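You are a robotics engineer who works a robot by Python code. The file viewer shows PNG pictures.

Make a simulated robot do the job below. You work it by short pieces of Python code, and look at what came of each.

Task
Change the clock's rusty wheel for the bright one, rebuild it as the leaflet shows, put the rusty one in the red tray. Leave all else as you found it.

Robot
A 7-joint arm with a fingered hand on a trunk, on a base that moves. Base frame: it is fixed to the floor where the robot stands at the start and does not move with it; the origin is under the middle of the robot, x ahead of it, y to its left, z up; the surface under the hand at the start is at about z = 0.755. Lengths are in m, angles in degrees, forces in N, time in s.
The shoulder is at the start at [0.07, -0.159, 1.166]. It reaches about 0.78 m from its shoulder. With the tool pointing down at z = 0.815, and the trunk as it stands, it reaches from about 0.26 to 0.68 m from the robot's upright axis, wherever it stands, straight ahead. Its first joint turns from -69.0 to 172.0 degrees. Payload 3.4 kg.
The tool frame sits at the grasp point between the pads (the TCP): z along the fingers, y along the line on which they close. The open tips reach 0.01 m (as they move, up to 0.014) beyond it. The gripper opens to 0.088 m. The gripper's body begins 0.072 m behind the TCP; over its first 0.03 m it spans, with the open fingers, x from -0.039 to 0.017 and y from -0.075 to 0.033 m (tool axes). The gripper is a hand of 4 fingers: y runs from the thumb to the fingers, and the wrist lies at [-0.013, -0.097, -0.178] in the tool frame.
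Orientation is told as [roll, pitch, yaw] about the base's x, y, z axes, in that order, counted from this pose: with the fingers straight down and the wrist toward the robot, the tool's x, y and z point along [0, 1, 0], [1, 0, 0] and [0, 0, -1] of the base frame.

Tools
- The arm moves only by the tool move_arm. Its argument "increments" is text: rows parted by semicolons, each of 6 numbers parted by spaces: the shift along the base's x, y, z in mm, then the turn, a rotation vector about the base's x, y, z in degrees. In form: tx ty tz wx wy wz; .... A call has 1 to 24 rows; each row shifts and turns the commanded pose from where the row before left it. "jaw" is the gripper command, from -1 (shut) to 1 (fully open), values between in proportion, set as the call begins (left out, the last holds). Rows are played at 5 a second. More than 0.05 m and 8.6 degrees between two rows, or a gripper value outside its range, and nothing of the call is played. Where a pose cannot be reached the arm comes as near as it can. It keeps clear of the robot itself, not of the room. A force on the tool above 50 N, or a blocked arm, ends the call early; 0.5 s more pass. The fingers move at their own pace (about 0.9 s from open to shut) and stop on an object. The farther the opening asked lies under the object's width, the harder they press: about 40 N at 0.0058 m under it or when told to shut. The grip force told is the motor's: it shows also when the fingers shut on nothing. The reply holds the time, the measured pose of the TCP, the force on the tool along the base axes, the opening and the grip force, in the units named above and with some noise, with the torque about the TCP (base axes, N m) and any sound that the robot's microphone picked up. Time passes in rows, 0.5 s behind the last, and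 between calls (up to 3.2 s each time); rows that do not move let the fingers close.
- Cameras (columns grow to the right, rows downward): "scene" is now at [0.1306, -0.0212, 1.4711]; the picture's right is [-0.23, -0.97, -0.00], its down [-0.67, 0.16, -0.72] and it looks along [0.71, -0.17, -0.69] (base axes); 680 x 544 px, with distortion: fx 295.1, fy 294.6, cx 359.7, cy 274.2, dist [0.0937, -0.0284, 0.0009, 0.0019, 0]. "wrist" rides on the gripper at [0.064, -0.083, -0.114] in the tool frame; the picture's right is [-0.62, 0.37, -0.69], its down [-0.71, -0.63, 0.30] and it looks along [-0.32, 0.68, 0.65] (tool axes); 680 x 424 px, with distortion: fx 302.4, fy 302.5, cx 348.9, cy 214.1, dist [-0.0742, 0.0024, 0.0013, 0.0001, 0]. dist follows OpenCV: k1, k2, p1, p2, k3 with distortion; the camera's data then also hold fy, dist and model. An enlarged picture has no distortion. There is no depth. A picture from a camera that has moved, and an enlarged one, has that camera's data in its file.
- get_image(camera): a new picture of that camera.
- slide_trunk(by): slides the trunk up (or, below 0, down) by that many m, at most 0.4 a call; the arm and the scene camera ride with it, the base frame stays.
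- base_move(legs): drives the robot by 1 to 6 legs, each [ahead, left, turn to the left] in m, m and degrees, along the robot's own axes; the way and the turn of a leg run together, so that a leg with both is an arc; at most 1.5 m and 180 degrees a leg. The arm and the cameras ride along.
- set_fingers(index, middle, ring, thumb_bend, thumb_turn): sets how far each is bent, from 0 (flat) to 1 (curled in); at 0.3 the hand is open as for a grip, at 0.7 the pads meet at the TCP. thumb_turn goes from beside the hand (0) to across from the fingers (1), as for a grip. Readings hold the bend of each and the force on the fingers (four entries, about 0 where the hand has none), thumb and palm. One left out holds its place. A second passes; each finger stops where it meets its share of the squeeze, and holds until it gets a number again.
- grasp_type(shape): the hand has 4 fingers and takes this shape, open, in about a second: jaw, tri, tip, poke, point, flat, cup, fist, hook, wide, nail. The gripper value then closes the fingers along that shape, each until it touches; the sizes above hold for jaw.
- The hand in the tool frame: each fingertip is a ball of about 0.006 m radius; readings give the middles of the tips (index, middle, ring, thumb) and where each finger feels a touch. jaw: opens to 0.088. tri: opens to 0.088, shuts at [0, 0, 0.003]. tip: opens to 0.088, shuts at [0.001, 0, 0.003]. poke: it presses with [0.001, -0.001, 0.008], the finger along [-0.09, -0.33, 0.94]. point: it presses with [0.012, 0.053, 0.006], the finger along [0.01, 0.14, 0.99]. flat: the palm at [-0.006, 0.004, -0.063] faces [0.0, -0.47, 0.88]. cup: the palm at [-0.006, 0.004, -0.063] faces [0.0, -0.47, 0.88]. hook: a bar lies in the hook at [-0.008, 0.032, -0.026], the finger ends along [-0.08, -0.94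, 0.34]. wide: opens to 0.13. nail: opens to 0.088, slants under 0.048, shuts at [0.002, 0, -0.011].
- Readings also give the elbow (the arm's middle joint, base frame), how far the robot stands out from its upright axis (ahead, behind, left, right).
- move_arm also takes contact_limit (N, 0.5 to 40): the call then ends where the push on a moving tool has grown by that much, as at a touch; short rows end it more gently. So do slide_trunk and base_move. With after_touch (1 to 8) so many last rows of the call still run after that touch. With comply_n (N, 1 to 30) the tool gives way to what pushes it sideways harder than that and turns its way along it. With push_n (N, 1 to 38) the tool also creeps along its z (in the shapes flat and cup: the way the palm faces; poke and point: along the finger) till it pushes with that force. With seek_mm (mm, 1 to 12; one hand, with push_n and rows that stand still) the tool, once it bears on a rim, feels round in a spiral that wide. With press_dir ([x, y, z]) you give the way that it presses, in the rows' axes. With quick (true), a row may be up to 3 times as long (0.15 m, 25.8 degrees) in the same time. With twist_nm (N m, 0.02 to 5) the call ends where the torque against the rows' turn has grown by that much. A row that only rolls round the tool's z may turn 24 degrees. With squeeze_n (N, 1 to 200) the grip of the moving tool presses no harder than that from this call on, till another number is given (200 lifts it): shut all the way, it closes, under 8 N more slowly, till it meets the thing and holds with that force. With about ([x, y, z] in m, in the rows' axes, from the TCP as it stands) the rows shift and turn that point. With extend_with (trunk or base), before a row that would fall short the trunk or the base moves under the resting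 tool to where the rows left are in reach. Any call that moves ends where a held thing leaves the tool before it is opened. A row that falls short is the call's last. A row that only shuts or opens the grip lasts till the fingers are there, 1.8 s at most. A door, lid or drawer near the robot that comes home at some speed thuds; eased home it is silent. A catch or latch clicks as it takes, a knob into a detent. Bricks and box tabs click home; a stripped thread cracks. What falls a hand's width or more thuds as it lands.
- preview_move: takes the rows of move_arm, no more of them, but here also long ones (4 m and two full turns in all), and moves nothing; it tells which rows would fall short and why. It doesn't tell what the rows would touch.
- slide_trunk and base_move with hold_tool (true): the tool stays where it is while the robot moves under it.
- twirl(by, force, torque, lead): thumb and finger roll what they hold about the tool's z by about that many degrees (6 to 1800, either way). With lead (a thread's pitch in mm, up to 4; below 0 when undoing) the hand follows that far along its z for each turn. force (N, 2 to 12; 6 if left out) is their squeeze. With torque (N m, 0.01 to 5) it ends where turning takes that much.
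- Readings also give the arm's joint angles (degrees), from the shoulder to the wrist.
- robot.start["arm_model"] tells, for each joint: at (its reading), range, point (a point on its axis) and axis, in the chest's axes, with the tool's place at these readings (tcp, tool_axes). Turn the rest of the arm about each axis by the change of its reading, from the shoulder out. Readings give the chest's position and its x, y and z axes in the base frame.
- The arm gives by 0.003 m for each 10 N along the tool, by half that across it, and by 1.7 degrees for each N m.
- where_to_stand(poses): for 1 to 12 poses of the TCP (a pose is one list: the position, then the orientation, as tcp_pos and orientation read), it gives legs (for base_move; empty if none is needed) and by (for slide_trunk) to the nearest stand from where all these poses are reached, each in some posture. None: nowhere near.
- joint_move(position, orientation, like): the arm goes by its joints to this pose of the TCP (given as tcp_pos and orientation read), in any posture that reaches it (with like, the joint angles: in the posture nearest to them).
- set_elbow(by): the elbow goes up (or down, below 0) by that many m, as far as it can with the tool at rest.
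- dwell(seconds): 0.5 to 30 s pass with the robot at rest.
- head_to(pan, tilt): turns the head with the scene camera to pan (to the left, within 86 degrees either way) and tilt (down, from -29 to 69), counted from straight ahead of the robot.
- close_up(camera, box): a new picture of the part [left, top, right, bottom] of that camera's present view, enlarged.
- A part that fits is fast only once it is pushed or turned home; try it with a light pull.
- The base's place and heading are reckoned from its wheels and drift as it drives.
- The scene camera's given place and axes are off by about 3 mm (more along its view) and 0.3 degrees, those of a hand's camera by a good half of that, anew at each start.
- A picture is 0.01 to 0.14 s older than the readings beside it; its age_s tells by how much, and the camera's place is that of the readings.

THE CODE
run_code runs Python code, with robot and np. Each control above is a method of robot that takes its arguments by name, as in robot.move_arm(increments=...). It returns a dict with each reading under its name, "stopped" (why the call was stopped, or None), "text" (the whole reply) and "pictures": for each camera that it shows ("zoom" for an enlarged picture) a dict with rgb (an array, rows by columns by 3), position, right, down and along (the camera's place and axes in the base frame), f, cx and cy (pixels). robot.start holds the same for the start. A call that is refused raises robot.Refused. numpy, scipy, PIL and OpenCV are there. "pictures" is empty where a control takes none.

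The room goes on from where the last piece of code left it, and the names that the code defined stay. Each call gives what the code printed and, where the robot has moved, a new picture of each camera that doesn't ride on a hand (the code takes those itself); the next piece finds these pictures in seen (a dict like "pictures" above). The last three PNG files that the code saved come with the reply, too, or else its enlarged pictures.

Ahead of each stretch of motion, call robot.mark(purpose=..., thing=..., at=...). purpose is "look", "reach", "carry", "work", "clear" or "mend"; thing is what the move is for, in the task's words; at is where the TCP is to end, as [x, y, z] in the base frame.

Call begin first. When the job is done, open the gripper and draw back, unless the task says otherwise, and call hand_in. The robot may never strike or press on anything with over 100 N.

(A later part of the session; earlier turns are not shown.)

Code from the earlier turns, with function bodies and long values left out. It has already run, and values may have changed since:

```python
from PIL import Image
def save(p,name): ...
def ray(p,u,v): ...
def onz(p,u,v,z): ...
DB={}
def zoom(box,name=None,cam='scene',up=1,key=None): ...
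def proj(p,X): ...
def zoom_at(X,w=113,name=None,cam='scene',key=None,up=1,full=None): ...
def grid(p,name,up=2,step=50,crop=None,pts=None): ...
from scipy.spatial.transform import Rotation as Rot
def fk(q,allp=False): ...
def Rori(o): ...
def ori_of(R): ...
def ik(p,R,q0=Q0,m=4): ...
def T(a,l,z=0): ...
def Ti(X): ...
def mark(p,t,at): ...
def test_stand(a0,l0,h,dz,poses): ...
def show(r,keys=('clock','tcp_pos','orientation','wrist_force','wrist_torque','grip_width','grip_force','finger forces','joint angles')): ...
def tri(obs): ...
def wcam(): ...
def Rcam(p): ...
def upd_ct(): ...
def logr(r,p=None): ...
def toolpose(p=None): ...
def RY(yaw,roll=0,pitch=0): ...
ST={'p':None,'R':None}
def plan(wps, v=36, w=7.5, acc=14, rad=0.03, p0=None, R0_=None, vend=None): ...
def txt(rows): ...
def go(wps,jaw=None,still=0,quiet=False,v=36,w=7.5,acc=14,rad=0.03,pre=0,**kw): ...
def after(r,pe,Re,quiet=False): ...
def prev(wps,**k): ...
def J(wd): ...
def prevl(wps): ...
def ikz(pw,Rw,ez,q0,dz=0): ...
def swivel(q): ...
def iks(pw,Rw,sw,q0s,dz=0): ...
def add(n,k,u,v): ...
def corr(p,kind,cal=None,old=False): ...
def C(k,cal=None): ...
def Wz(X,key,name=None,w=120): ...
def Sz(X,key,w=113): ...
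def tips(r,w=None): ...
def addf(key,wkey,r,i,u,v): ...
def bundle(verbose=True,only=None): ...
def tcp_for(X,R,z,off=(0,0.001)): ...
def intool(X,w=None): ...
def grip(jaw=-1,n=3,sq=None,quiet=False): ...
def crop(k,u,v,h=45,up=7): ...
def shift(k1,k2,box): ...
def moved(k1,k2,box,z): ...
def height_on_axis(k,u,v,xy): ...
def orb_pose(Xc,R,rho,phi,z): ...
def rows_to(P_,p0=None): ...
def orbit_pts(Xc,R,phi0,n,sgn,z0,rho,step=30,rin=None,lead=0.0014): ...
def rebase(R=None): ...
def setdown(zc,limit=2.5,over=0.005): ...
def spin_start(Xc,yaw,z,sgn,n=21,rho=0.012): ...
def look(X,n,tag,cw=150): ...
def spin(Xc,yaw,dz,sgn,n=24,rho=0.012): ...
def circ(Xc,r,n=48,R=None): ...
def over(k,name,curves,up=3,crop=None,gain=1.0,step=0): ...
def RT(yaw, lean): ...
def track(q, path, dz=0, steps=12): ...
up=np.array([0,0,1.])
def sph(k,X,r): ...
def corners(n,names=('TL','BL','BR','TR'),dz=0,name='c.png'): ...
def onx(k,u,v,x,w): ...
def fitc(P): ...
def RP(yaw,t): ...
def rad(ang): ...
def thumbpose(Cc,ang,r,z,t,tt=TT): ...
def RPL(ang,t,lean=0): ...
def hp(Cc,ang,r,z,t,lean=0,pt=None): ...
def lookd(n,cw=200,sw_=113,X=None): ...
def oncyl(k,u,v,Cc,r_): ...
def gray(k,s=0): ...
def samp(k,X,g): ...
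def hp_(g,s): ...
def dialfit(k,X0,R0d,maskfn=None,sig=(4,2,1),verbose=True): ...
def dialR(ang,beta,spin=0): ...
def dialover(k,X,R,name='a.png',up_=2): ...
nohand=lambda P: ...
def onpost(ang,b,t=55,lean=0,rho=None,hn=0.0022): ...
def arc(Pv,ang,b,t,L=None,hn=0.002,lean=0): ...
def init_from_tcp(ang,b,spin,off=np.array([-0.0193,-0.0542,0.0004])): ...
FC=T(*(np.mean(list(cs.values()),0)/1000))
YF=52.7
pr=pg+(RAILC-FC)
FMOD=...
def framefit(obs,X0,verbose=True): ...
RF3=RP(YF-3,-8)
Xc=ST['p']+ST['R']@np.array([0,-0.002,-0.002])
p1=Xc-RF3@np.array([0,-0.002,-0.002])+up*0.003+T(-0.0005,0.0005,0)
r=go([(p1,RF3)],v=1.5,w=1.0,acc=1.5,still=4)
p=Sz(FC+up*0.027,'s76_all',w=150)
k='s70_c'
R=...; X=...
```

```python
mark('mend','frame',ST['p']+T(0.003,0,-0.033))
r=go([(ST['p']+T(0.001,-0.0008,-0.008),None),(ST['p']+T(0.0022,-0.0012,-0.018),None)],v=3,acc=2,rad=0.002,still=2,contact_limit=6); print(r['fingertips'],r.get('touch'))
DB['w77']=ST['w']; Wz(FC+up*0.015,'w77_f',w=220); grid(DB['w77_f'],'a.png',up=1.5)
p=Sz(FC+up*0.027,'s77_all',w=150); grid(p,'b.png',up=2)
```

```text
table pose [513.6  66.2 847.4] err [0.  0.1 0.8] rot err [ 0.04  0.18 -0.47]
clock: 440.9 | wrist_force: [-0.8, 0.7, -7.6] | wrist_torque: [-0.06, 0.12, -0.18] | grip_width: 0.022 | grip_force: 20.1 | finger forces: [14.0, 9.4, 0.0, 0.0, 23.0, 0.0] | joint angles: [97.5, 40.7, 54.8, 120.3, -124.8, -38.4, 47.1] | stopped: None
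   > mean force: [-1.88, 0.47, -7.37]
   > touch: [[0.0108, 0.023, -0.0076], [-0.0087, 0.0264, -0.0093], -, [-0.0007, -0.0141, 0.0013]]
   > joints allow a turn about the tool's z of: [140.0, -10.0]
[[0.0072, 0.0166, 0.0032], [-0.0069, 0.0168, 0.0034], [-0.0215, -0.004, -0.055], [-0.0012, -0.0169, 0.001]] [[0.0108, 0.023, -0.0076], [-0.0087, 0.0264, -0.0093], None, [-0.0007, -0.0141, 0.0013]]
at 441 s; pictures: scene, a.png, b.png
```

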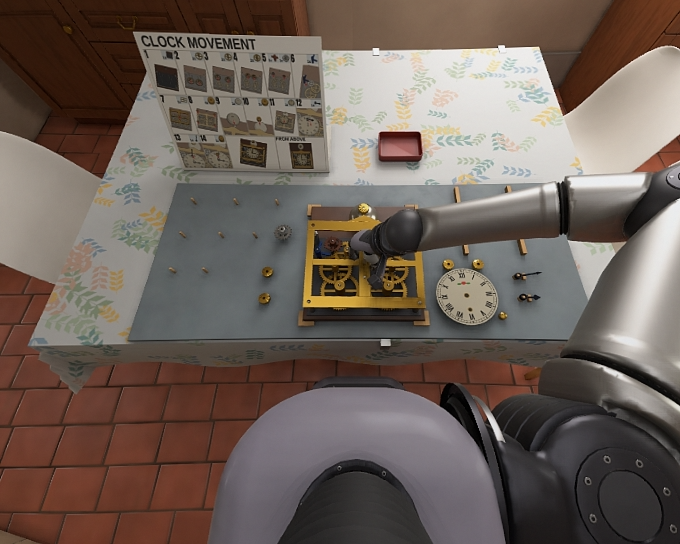

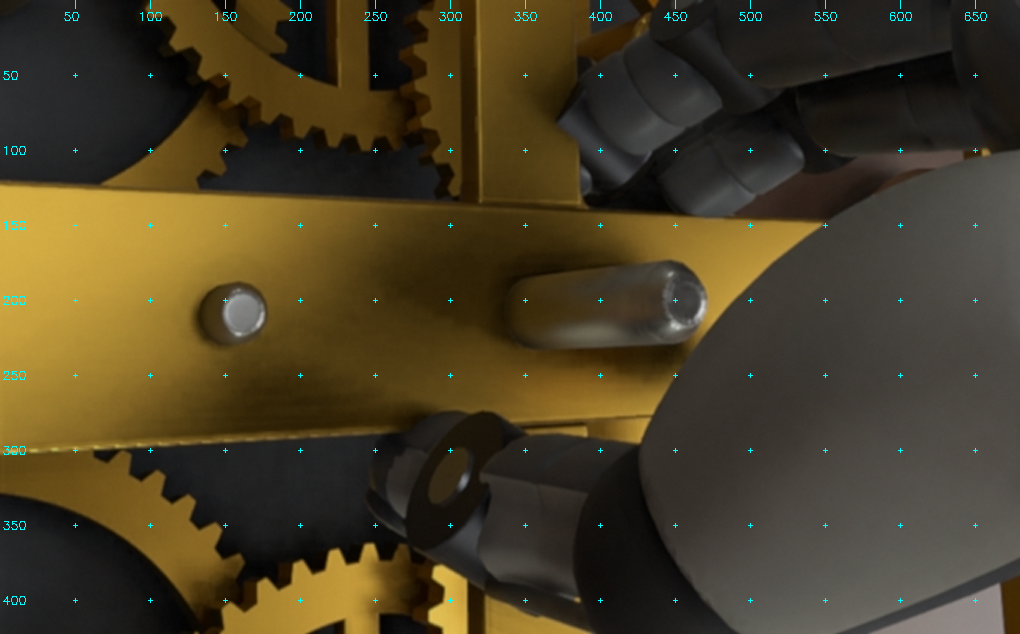

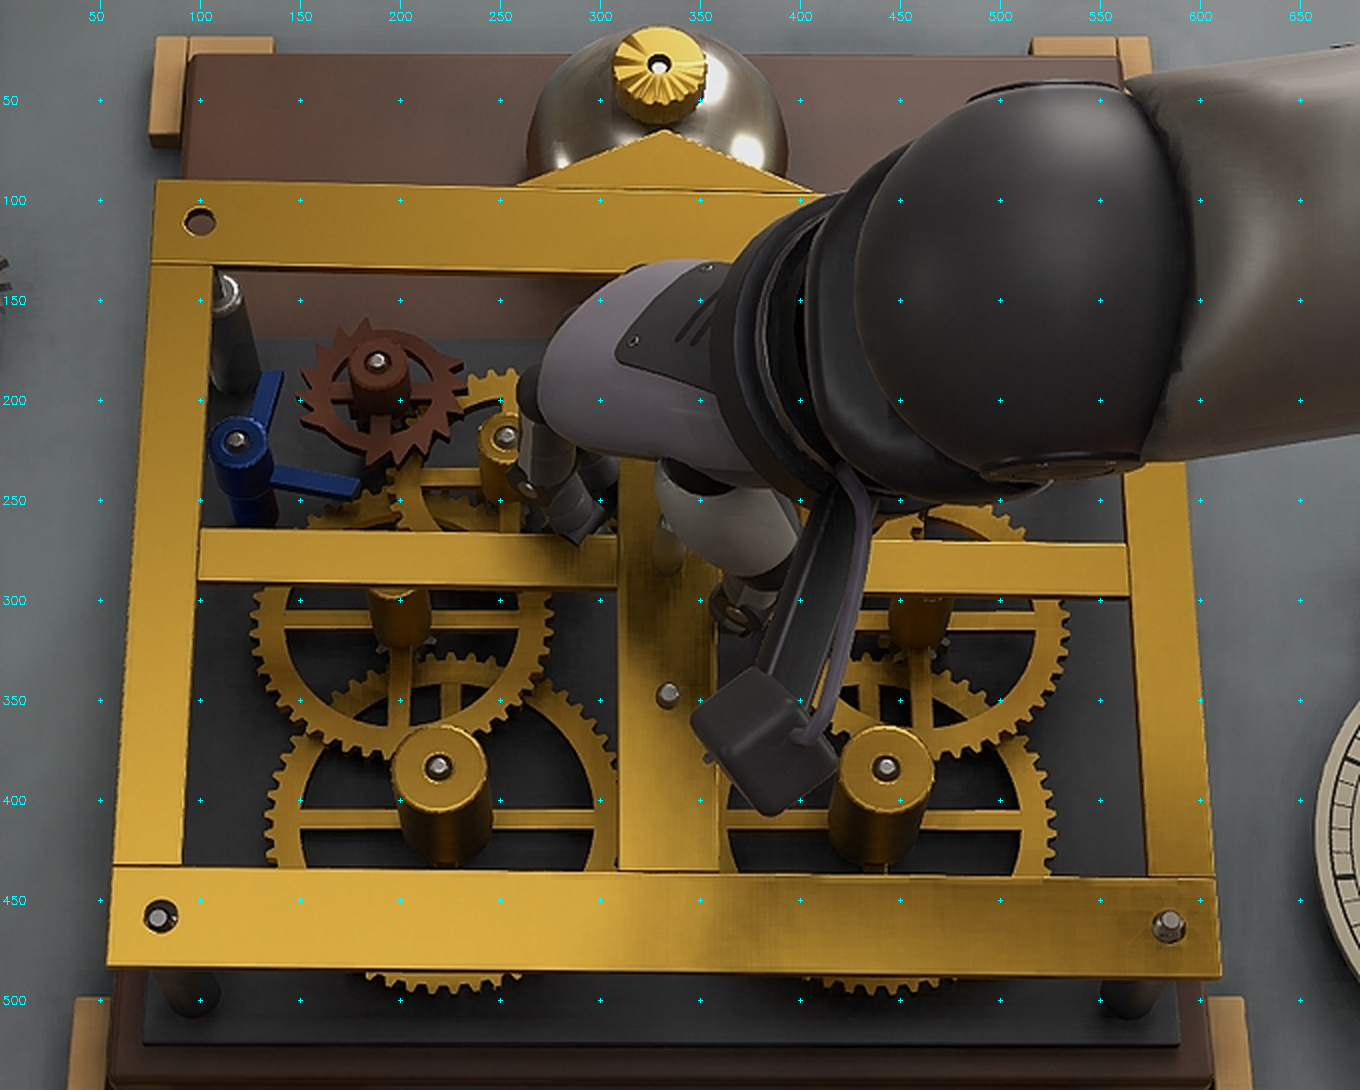

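```python
r=go([(ST['p']+T(0.0003,0.0008,-0.0165),None)],v=2.5,acc=2,still=2,contact_limit=9); print(r['fingertips'],r.get('touch'))
DB['w78']=ST['w']; Wz(FC,'w78_f',w=220); grid(DB['w78_f'],'a.png',up=1.5)
corners(78,name='b.png')
```

```text
table pose [515.1  67.4 829.5] err [ 1.2  0.5 -0.5] rot err [ 0.13  0.12 -0.03]
clock: 443.4 | wrist_force: [0.5, -0.6, -6.7] | wrist_torque: [-0.15, 0.17, -0.15] | grip_width: 0.022 | grip_force: 20.3 | finger forces: [15.1, 10.7, 0.1, 0.1, 21.0, 0.1] | joint angles: [94.9, 39.8, 54.4, 118.4, -127.7, -37.1, 48.0] | stopped: None
   > mean force: [-0.04, 0.45, -6.71]
   > touch: [[0.0112, 0.0229, -0.0086], [-0.0102, 0.0258, -0.0086], -, [-0.0009, -0.0142, -0.0026]]
   > joints allow a turn about the tool's z of: [140.0, -10.0]
[[0.0072, 0.0166, 0.0032], [-0.0088, 0.0164, 0.0032], [-0.0215, -0.004, -0.055], [-0.0012, -0.0169, 0.001]] [[0.0112, 0.0229, -0.0086], [-0.0102, 0.0258, -0.0086], None, [-0.0009, -0.0142, -0.0026]]
at 443 s; pictures: scene, a.png, b.png
```

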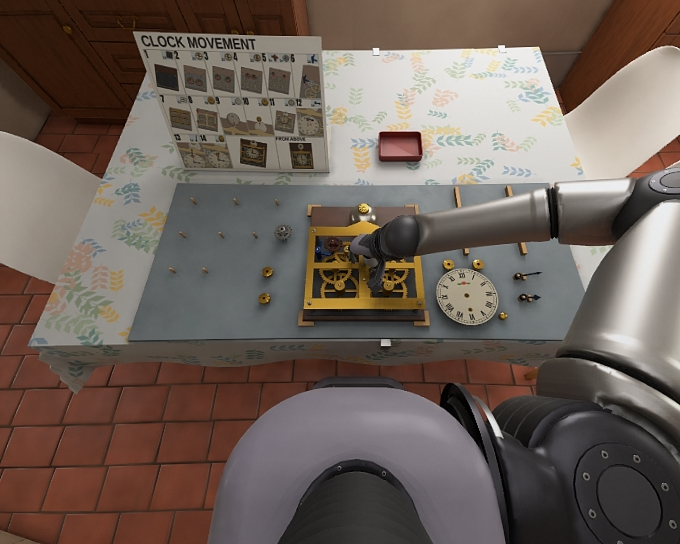

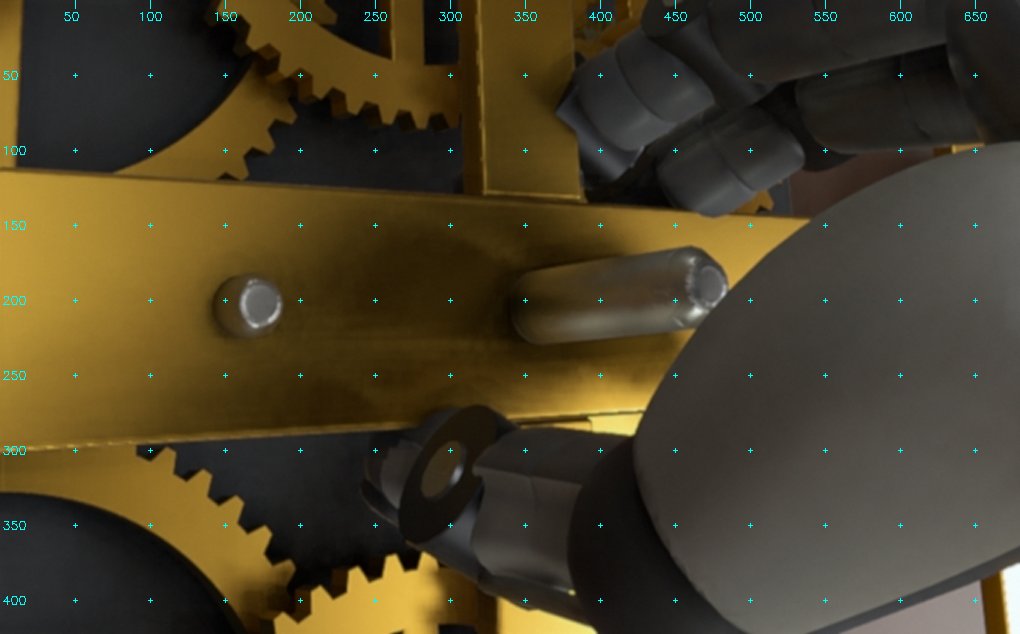

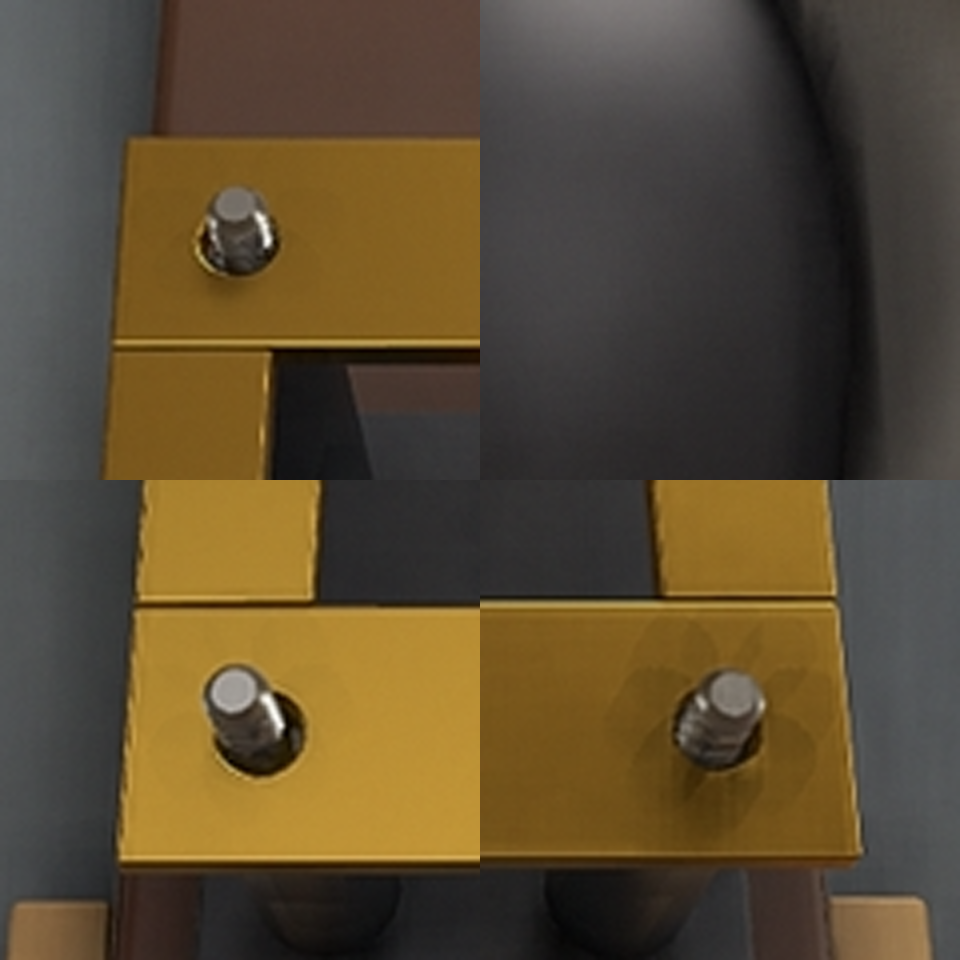

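```python
r=go([(ST['p']+T(0,0,-0.003),None)],v=2,acc=2)
YF=47.0; RF=RY(YF)
pg=T(0.5141+0.0027,0.0686-0.0004,0.8300)
r=go([(pg,RF)],jaw=J(0.046),pre=2,v=3,w=2.5,acc=3,still=1,squeeze_n=10); print((np.array([Ti(t) for t in tips(r)])*1000).round(1))
DB['w79']=ST['w']; Wz(FC,'w79_f',w=220); grid(DB['w79_f'],'a.png',up=1.5,pts=proj(C('w79_f'),tips(r)))
corners(79,name='b.png')
```

```text
table pose [512.5  67.6 827.4] err [-1.4  0.7  0.4] rot err [0.28 0.16 0.02]
clock: 444.4 | wrist_force: [1.1, 0.3, -6.1] | wrist_torque: [-0.12, 0.2, -0.12] | grip_width: 0.0224 | grip_force: 20.2 | finger forces: [14.7, 11.5, 0.1, 0.0, 20.1, 0.1] | joint angles: [94.3, 39.7, 54.3, 118.0, -128.3, -36.8, 48.2] | stopped: None
   > touch: [[0.0112, 0.0216, -0.0078], [-0.0098, 0.0257, -0.0085], -, [-0.0007, -0.0153, -0.0034]]
   > joints allow a turn about the tool's z of: [140.0, -10.0]
table pose [517.1  68.  830.5] err [ 0.3 -0.2  0.5] rot err [-0.21 -0.16  0.18]
clock: 447.1 | wrist_force: [0.4, 0.2, 0.2] | wrist_torque: [-0.01, 0.05, 0.05] | grip_width: 0.0471 | grip_force: 0.1 | finger forces: [0.1, 0.6, 0.1, 0.0, 0.0, 0.0] | joint angles: [88.4, 45.7, 58.2, 121.5, -144.3, -36.1, 56.9] | stopped: None
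   > touch: [-, [-0.0102, 0.0272, -0.0015], -, -]
   > joints allow a turn about the tool's z of: [130.0, -20.0]
[[530.9  94.7 827.2]
 [541.3  84.1 827.2]
 [528.4  49.4 876.3]
 [497.1  46.5 826.7]]
at 447 s; pictures: scene, a.png, b.png
```

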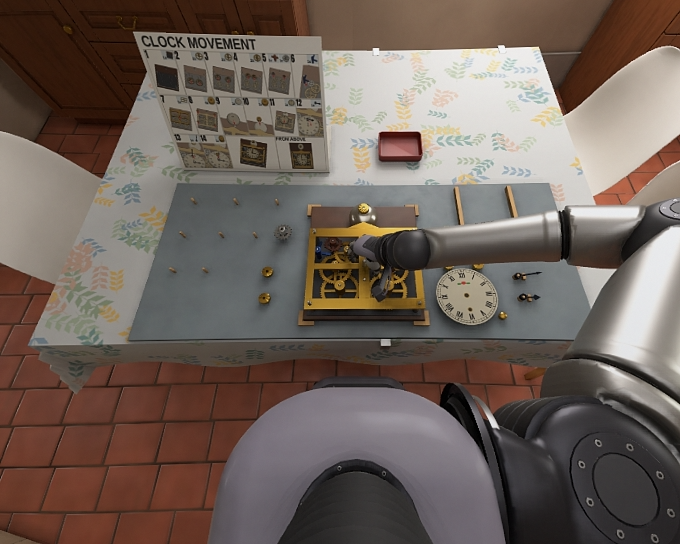

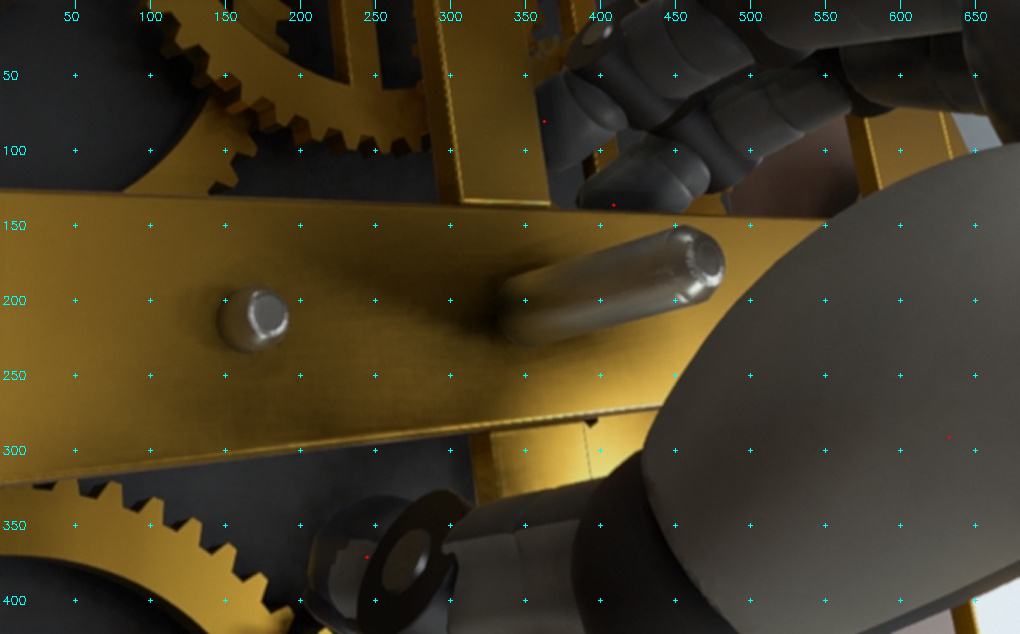

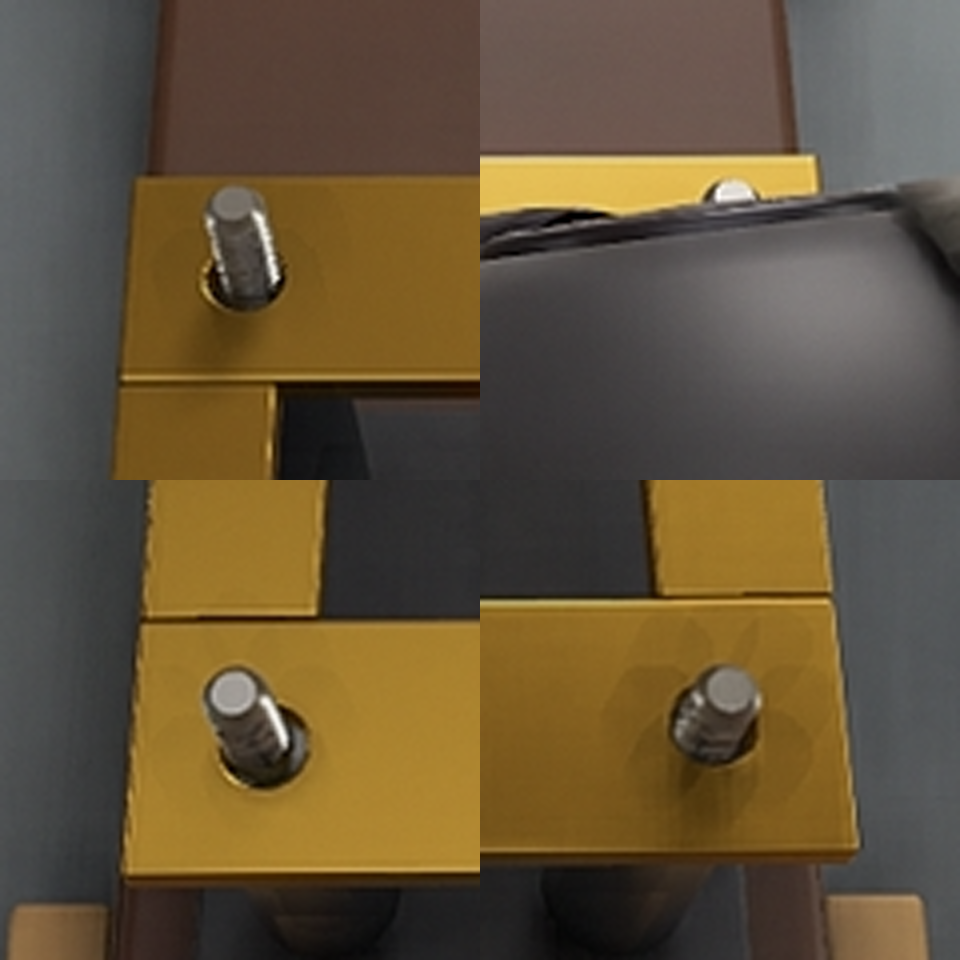

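```python
print(FMOD, pg, pr, (Ti(pg)*1000).round(1),(Ti(pr)*1000).round(1), up)
corners(80,name='c.png')
p=robot.get_image(camera='scene')['pictures']['scene']; Image.fromarray(p['rgb']).resize((1360,1088)).save('a.png')
Image.fromarray(wcam()['rgb']).resize((1360,848)).save('b.png')
```

```text
{'hTL': (90, 118), 'hBL': (-90, 118), 'hBR': (-90, -118), 'hTR': (90, -118), 'oTL': (101.8, 128.7), 'oBL': (-101.8, 128.7), 'oBR': (-101.8, -128.7), 'oTR': (101.8, -128.7), 'apex': (119.7, 0), 'pin': (-34.3, 0, 3.2), 'post': (0, 0, 27.8)} [ 0.52043251 -0.02972343  0.83      ] [ 0.62040747 -0.38073543  0.781     ] [516.8  68.2 830. ] [ 680.7 -257.9  781. ] [0. 0. 1.]
at 447 s; pictures: c.png, a.png, b.png
```

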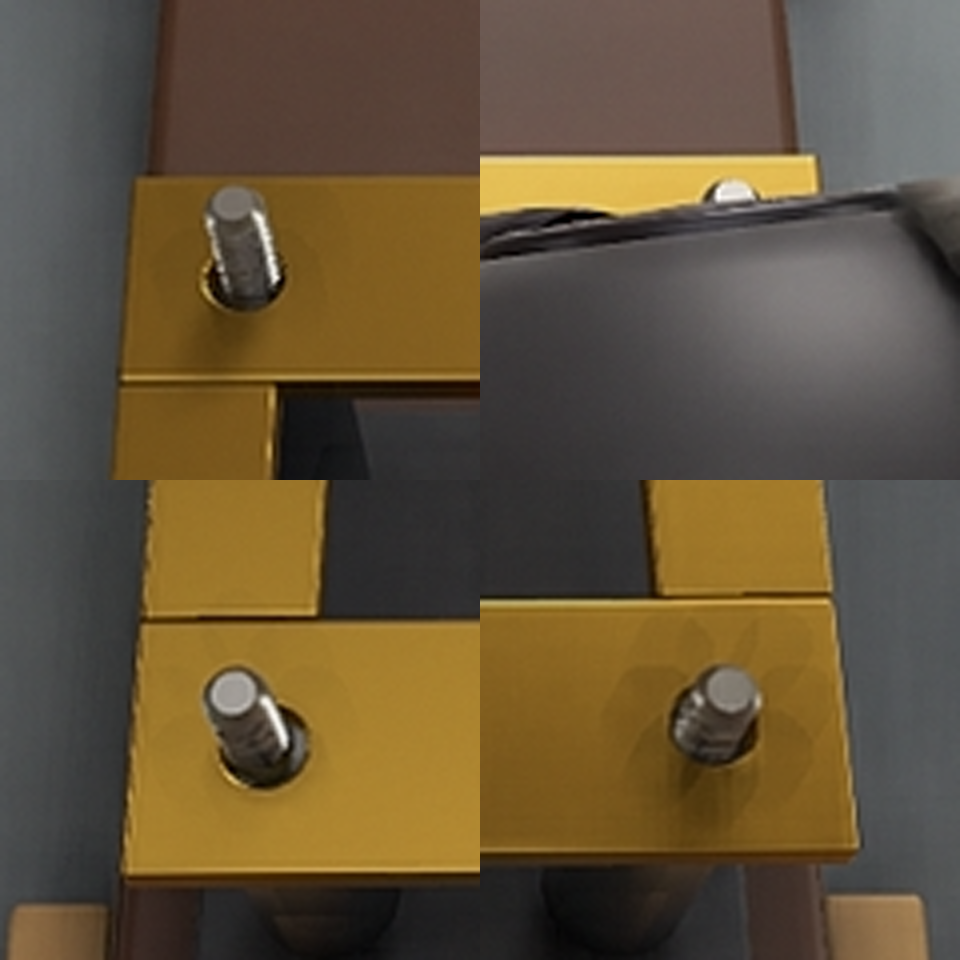

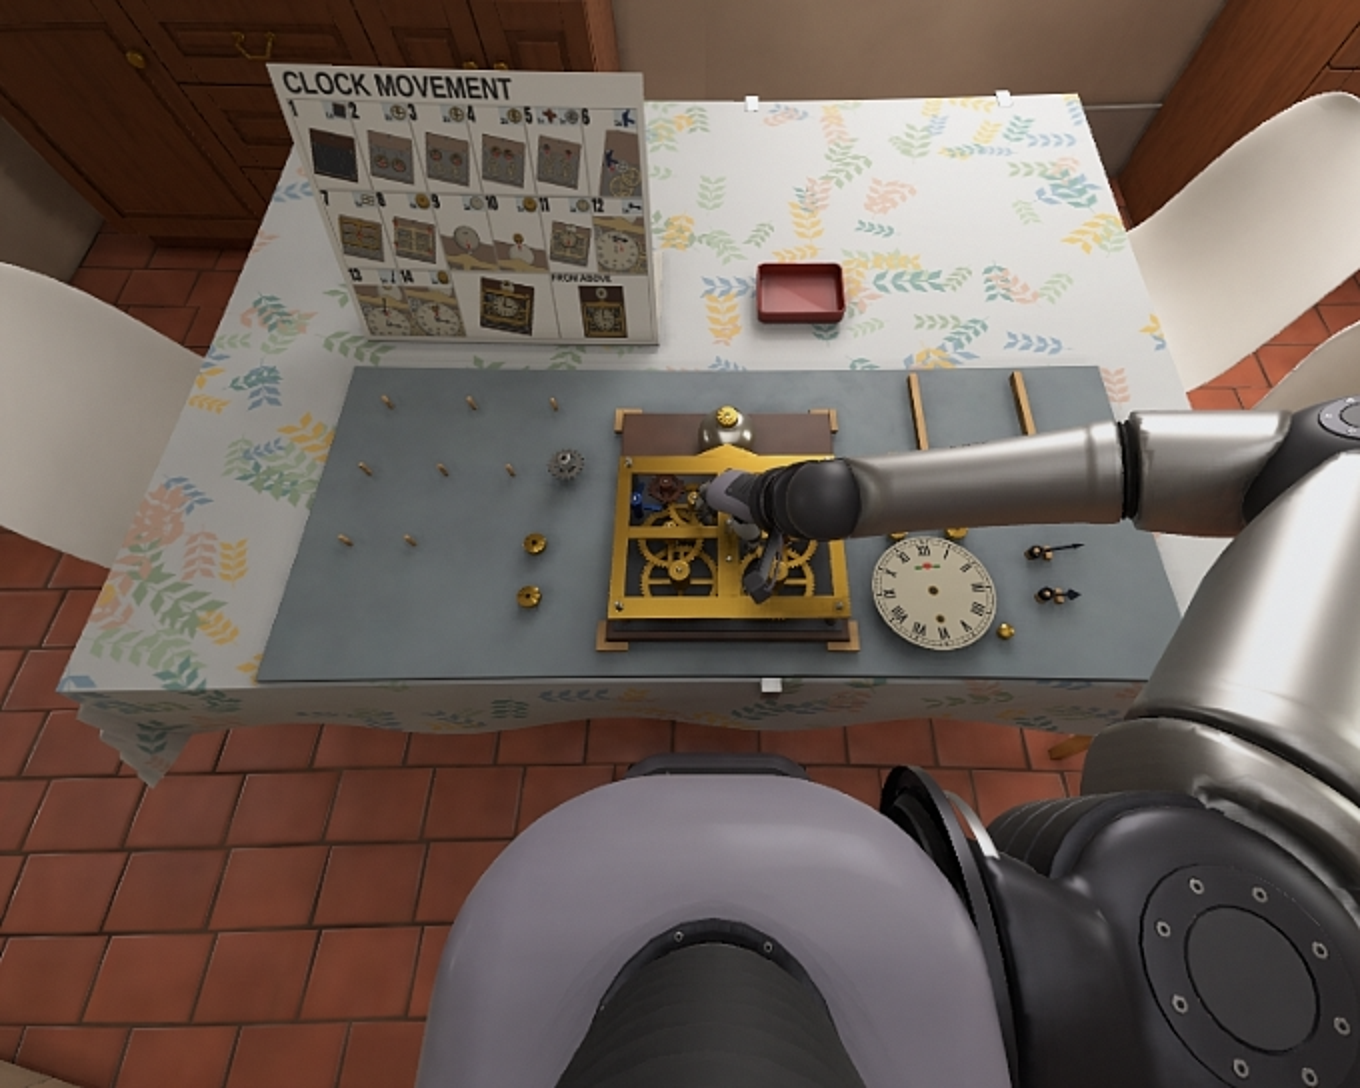

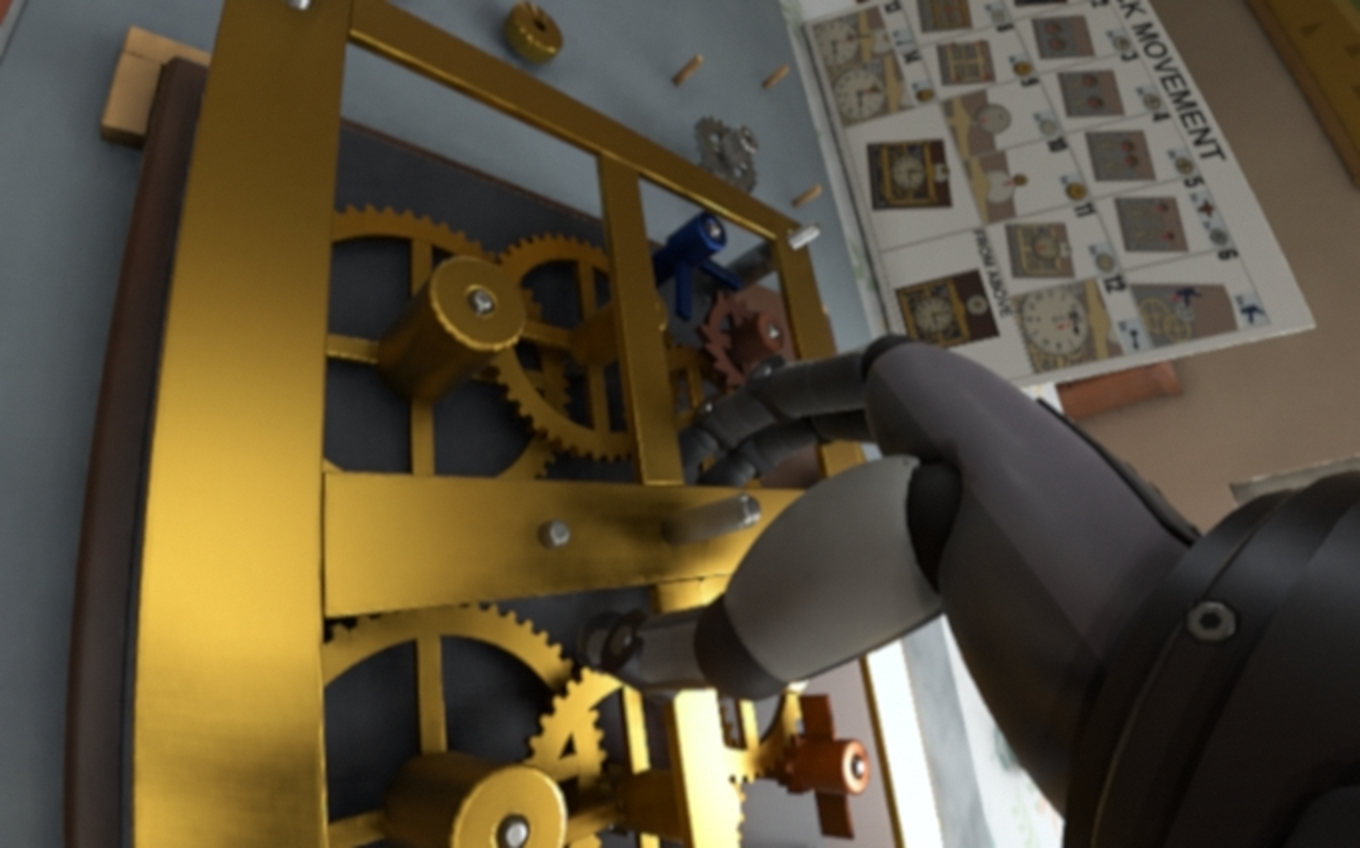

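```python
p0=ST['p']; 
print(prevl([(p0+up*0.05,None),(T(0.680,-0.262,0.88),None),(T(0.680,-0.262,0.779),None)]))
mark('reach','frame',p0)
r=grip(-1,3,10); print(r.get('touch'))
```

```text
every row is in reach
table pose [516.4  69.3 828.7] err [-0.4  1.1 -1.3] rot err [-0.07  0.02  0.2 ]
clock: 449.9 | wrist_force: [-1.1, -0.8, -4.0] | wrist_torque: [0.0, 0.04, -0.03] | grip_width: 0.0303 | grip_force: 10.0 | finger forces: [4.5, 3.7, 0.1, 0.0, 8.5, 0.1] | joint angles: [88.3, 45.6, 58.3, 121.4, -144.2, -36.3, 57.0] | stopped: None
   > mean force: [-0.64, -0.24, -0.36]
   > touch: [[0.0094, 0.0163, -0.0021], [-0.009, 0.0269, -0.0021], -, [-0.0003, -0.0181, -0.002]]
   > joints allow a turn about the tool's z of: [130.0, -20.0]
   tips [[0.0072, 0.0165, 0.0032], [-0.0075, 0.0272, 0.0036], [-0.0204, -0.0048, -0.0531], [0.0002, -0.0188, 0.0015]]
[[0.0094, 0.0163, -0.0021], [-0.009, 0.0269, -0.0021], None, [-0.0003, -0.0181, -0.002]]
at 450 s; pictures: scene
```

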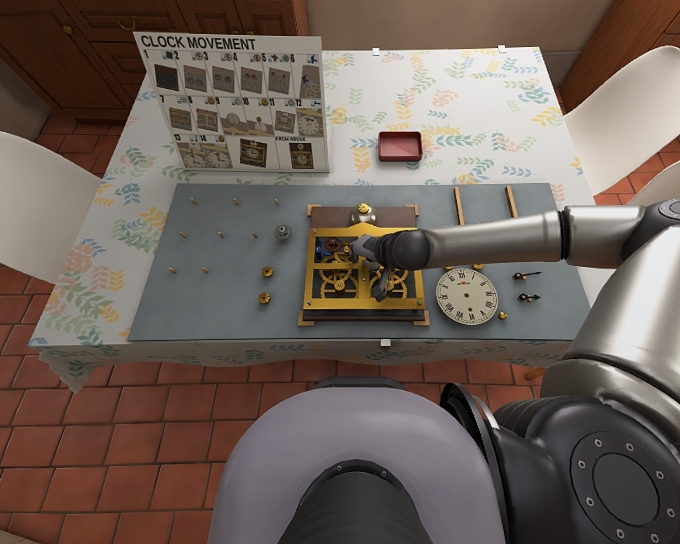

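```python
mark('carry','frame',T(0.680,-0.262,0.781))
r=go([(ST['p']+up*0.005,None)],v=2,acc=2,still=3); print(r.get('touch'), r['fingertips'])
corners(81,name='c.png')
print(r['text'].split('\n')[:8])
```

```text
table pose [516.4  68.8 833.5] err [-0.4  0.6 -1.5] rot err [-0.07  0.03  0.12]
clock: 451.4 | wrist_force: [-0.6, 0.3, -7.3] | wrist_torque: [-0.01, 0.02, -0.09] | grip_width: 0.0283 | grip_force: 10.0 | finger forces: [5.9, 4.1, 0.1, 0.1, 10.8, 0.0] | joint angles: [89.0, 46.0, 58.3, 122.0, -143.7, -36.5, 56.9] | stopped: None
   > mean force: [-0.25, -0.1, -8.22]
   > touch: [[0.0098, 0.0177, -0.0026], [-0.0088, 0.0281, -0.0019], -, [-0.0009, -0.0171, -0.0013]]
   > joints allow a turn about the tool's z of: [130.0, -20.0]
[[0.0098, 0.0177, -0.0026], [-0.0088, 0.0281, -0.0019], None, [-0.0009, -0.0171, -0.0013]] [[0.0072, 0.0165, 0.0032], [-0.0075, 0.0272, 0.0036], [-0.022, -0.0037, -0.055], [-0.0001, -0.0197, 0.002]]
['clock: 451.4', 'tcp_pos: [0.5223, -0.0292, 0.8331]', 'orientation: [-0.1, 0.0, 36.3]', 'wrist_force: [-0.6, 0.3, -7.3]', 'mean force: [-0.25, -0.1, -8.22]', 'wrist_torque: [-0.01, 0.02, -0.09]', 'grip_width: 0.0283', 'grip_force: 10.0']
at 451 s; pictures: scene, c.png
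```

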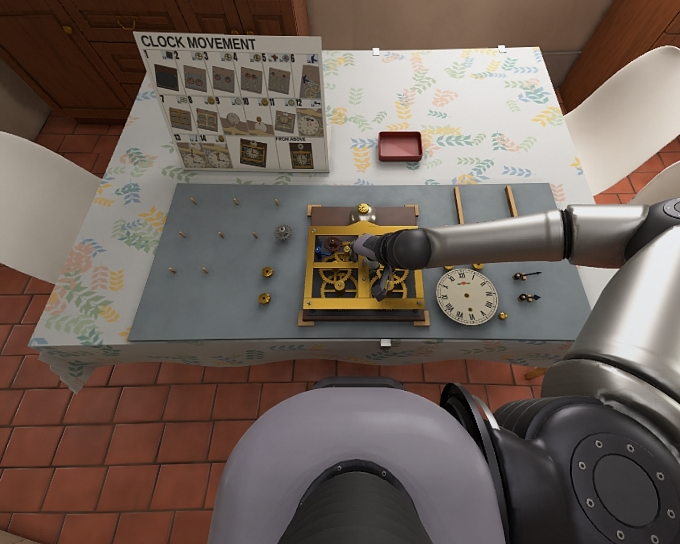

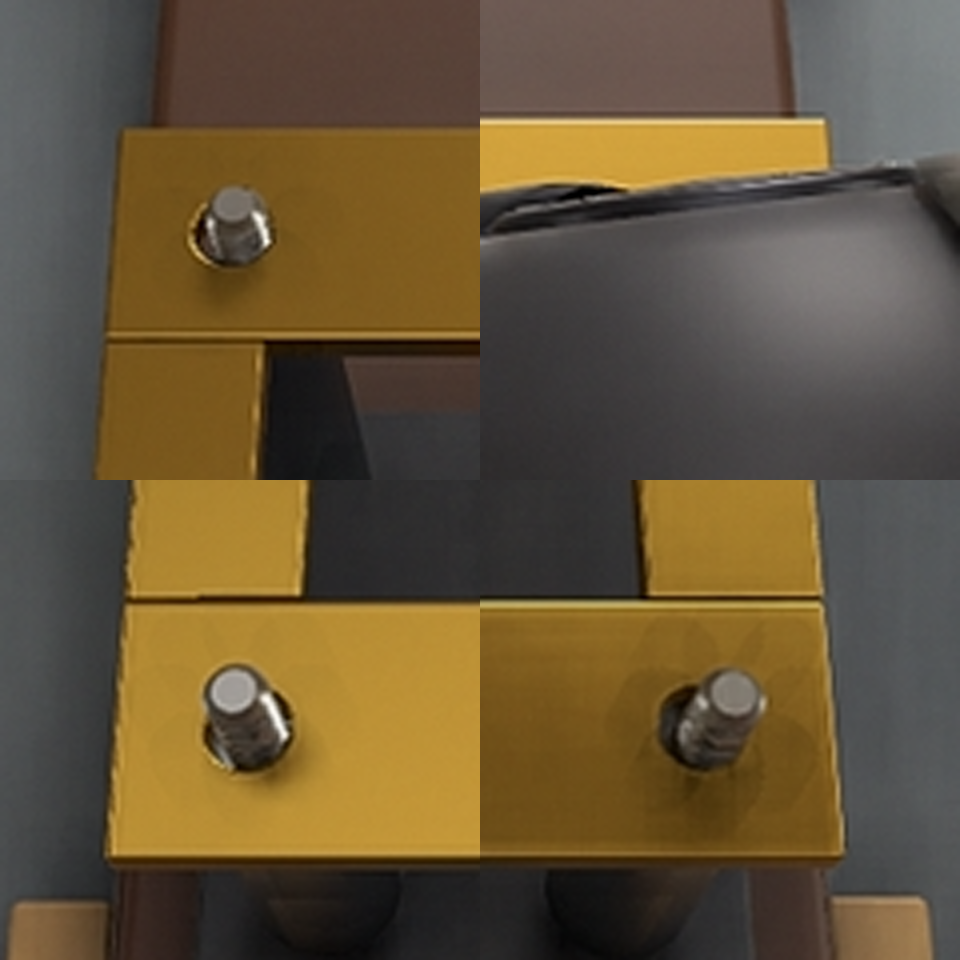

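```python
r=robot.get_image(camera='wrist'); print([k for k in r.keys()])
def ft(n=6):
    F=[];Q=[]
    for i in range(n):
        r=robot.get_image(camera='wrist')
        if 'wrist_force' not in r: r=robot.dwell(seconds=0.5)
        F.append(r['wrist_force']);Q.append(r['wrist_torque'])
    F=np.array(F);Q=np.array(Q)
    print('F(table)',Ti(F.mean(0)).round(2),'sd',F.std(0).round(2),'Q(table)',Ti(Q.mean(0)).round(3),'sd',Q.std(0).round(3)); return Ti(F.mean(0)),Ti(Q.mean(0))
if 'wrist_force' in r: ft(10)
```

```text
['stopped', 'text', 'taken', 'pictures']
at 451 s; pictures: none, as the robot has not moved
```

```python
def ft(n=4):
    F=[];Q=[]
    for i in range(n):
        r=robot.dwell(seconds=0.5); F.append(r.get('mean force',r['wrist_force']));Q.append(r['wrist_torque'])
    F=np.array(F);Q=np.array(Q)
    print('F(table)',Ti(F.mean(0)).round(2),'sd',F.std(0).round(2),'Q(table)',Ti(Q.mean(0)).round(3),'sd',Q.std(0).round(3)); return r
r=ft(4); print(r['text'])
```

```text
F(table) [-0.4  -0.   -8.22] sd [0.15 0.13 0.23] Q(table) [-0.009  0.021 -0.065] sd [0.027 0.011 0.029]
clock: 453.4
tcp_pos: [0.5222, -0.0292, 0.833]
orientation: [-0.1, 0.0, 36.2]
wrist_force: [-0.5, 0.3, -7.9]
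mean force: [-0.21, -0.08, -8.27]
wrist_torque: [0.02, 0.02, -0.09]
grip_width: 0.0288
grip_force: 9.5
shape: tri
bend: [0.6, 0.52, 1.0, 0.58, 1.0]
finger forces: [5.5, 4.4, 0.0, 0.0, 11.2, 0.1]
fingertips: [[0.0072, 0.0165, 0.0032], [-0.0076, 0.0258, 0.0033], [-0.022, -0.0037, -0.055], [0.0, -0.0191, 0.0015]]
touch: [[0.0097, 0.0168, -0.0023], [-0.008, 0.027, -0.0032], -, [-0.0013, -0.0174, -0.0013]]
joint angles: [88.9, 46.0, 58.3, 122.0, -143.8, -36.5, 56.9]
elbow: [0.3377, -0.3279, 1.1505]
trunk travel left (down, up): [-0.791, 0.049]
robot x, y, heading: [0.126, 0.0624, -11.0]
stands out: [0.455, 0.251, 0.257, 0.416]
chest position: [0.1259, 0.06, 1.1697]
chest axes: [[0.982, -0.1887, -0.0013], [0.1887, 0.982, 0.0011], [0.001, -0.0013, 1.0]]
head pan, tilt: [0.0, 66.0]
at 453 s; pictures: scene
```

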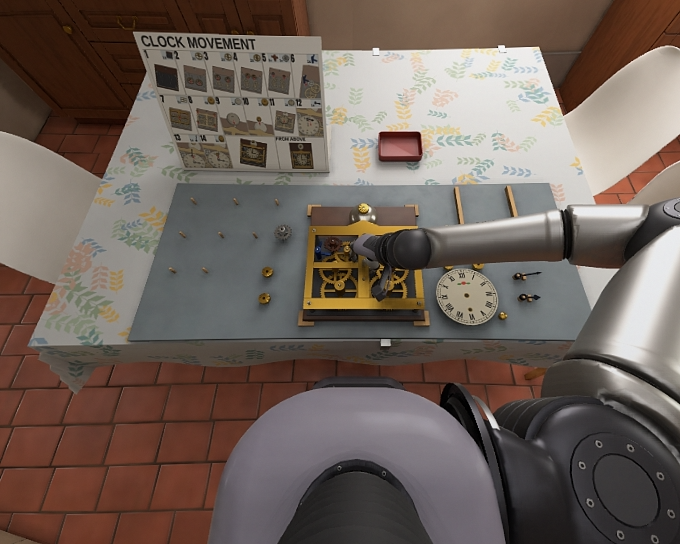

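```python
r=go([(ST['p']+up*0.006,RP(45,-2))],v=2,acc=2,w=1.0,still=3,contact_limit=4); print(r.get('touch'), r['fingertips'])
corners(82,name='c.png')
```

```text
table pose [515.6  67.9 840.2] err [-1.2 -0.3 -0.8] rot err [ 0.21 -0.25  0.23]
clock: 455.1 | wrist_force: [-1.0, 0.4, -8.7] | wrist_torque: [0.0, -0.02, 0.0] | grip_width: 0.0288 | grip_force: 10.4 | finger forces: [4.6, 3.5, 0.0, 0.0, 11.4, 0.0] | joint angles: [90.6, 45.1, 58.4, 122.6, -140.5, -39.0, 57.5] | stopped: None
   > mean force: [-1.46, -0.39, -8.47]
   > touch: [[0.0103, 0.0167, -0.0022], [-0.0082, 0.0282, -0.0041], -, [-0.0015, -0.017, -0.0012]]
   > joints allow a turn about the tool's z of: [130.0, -20.0]
[[0.0103, 0.0167, -0.0022], [-0.0082, 0.0282, -0.0041], None, [-0.0015, -0.017, -0.0012]] [[0.0072, 0.0165, 0.0032], [-0.0069, 0.0255, 0.0021], [-0.022, -0.0037, -0.055], [0.0, -0.0191, 0.0015]]
at 455 s; pictures: scene, c.png
```

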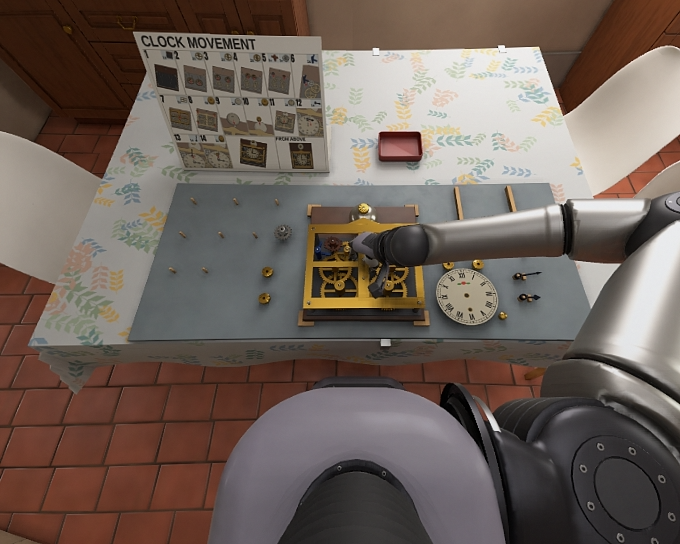

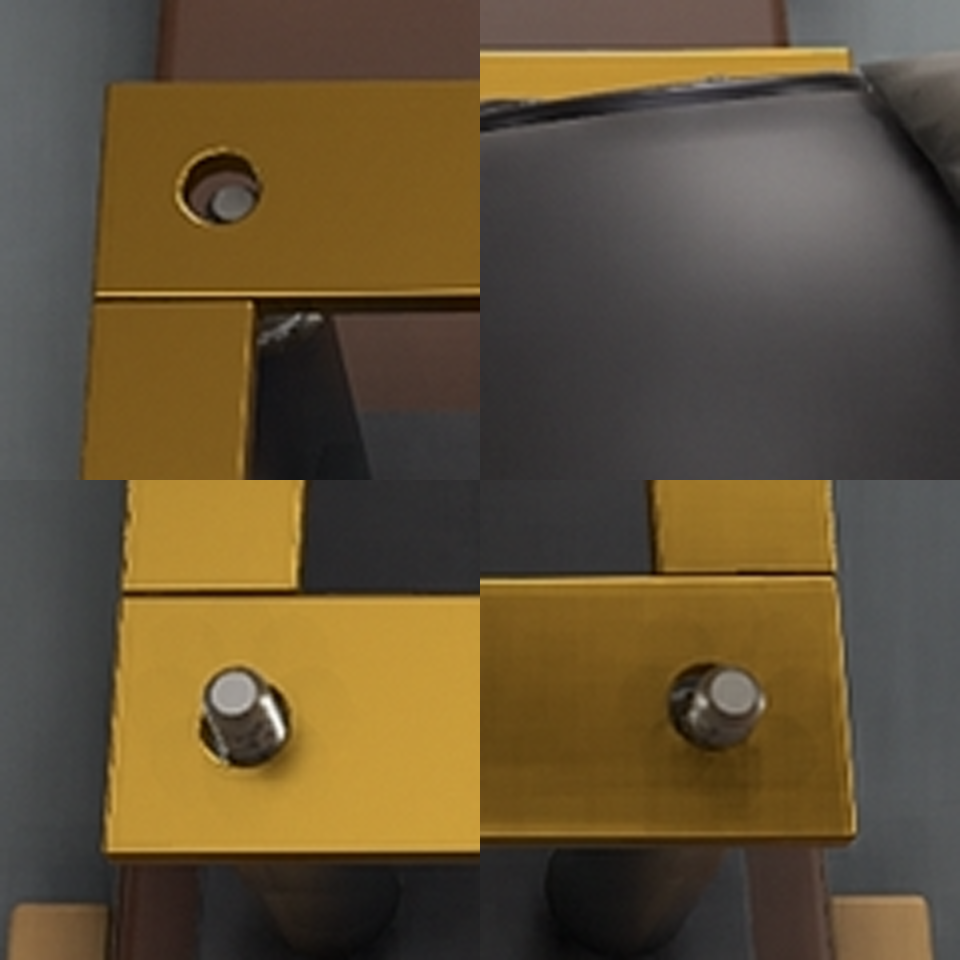

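```python
def rl(ax,deg): return Rot.from_rotvec(np.array(ax,float)*np.radians(deg)).as_matrix()
EA,EL=T(1,0,0),T(0,1,0)
RF2=rl(EL,3)@RP(45,-2)
p=ST['p']
r=go([(p+T(-0.0013,-0.0004,0.003),RF2),(p+T(-0.0013,-0.0004,0.012),RF2)],v=2.5,acc=2.5,w=1.5,still=2,contact_limit=4,rad=0.002); print(r.get('touch'), r['fingertips'])
corners(83,name='c.png')
```

```text
table pose [514.2  68.4 853.1] err [-1.3  0.6  0.1] rot err [-0.17  0.02  0.23]
clock: 457.9 | wrist_force: [0.2, -0.1, -7.5] | wrist_torque: [-0.01, 0.03, 0.01] | grip_width: 0.0289 | grip_force: 10.3 | finger forces: [5.6, 4.1, 0.1, 0.0, 10.6, 0.1] | joint angles: [95.1, 44.5, 57.2, 122.5, -131.1, -38.3, 53.7] | stopped: None
   > mean force: [-0.12, -0.02, -8.13]
   > touch: [[0.0101, 0.0175, -0.0027], [-0.0089, 0.0296, -0.0057], -, [0.0006, -0.016, -0.0011]]
   > joints allow a turn about the tool's z of: [130.0, -20.0]
[[0.0101, 0.0175, -0.0027], [-0.0089, 0.0296, -0.0057], None, [0.0006, -0.016, -0.0011]] [[0.0074, 0.0163, 0.0027], [-0.007, 0.0251, 0.0021], [-0.022, -0.0037, -0.055], [0.0003, -0.0182, 0.0023]]
at 458 s; pictures: scene, c.png
```

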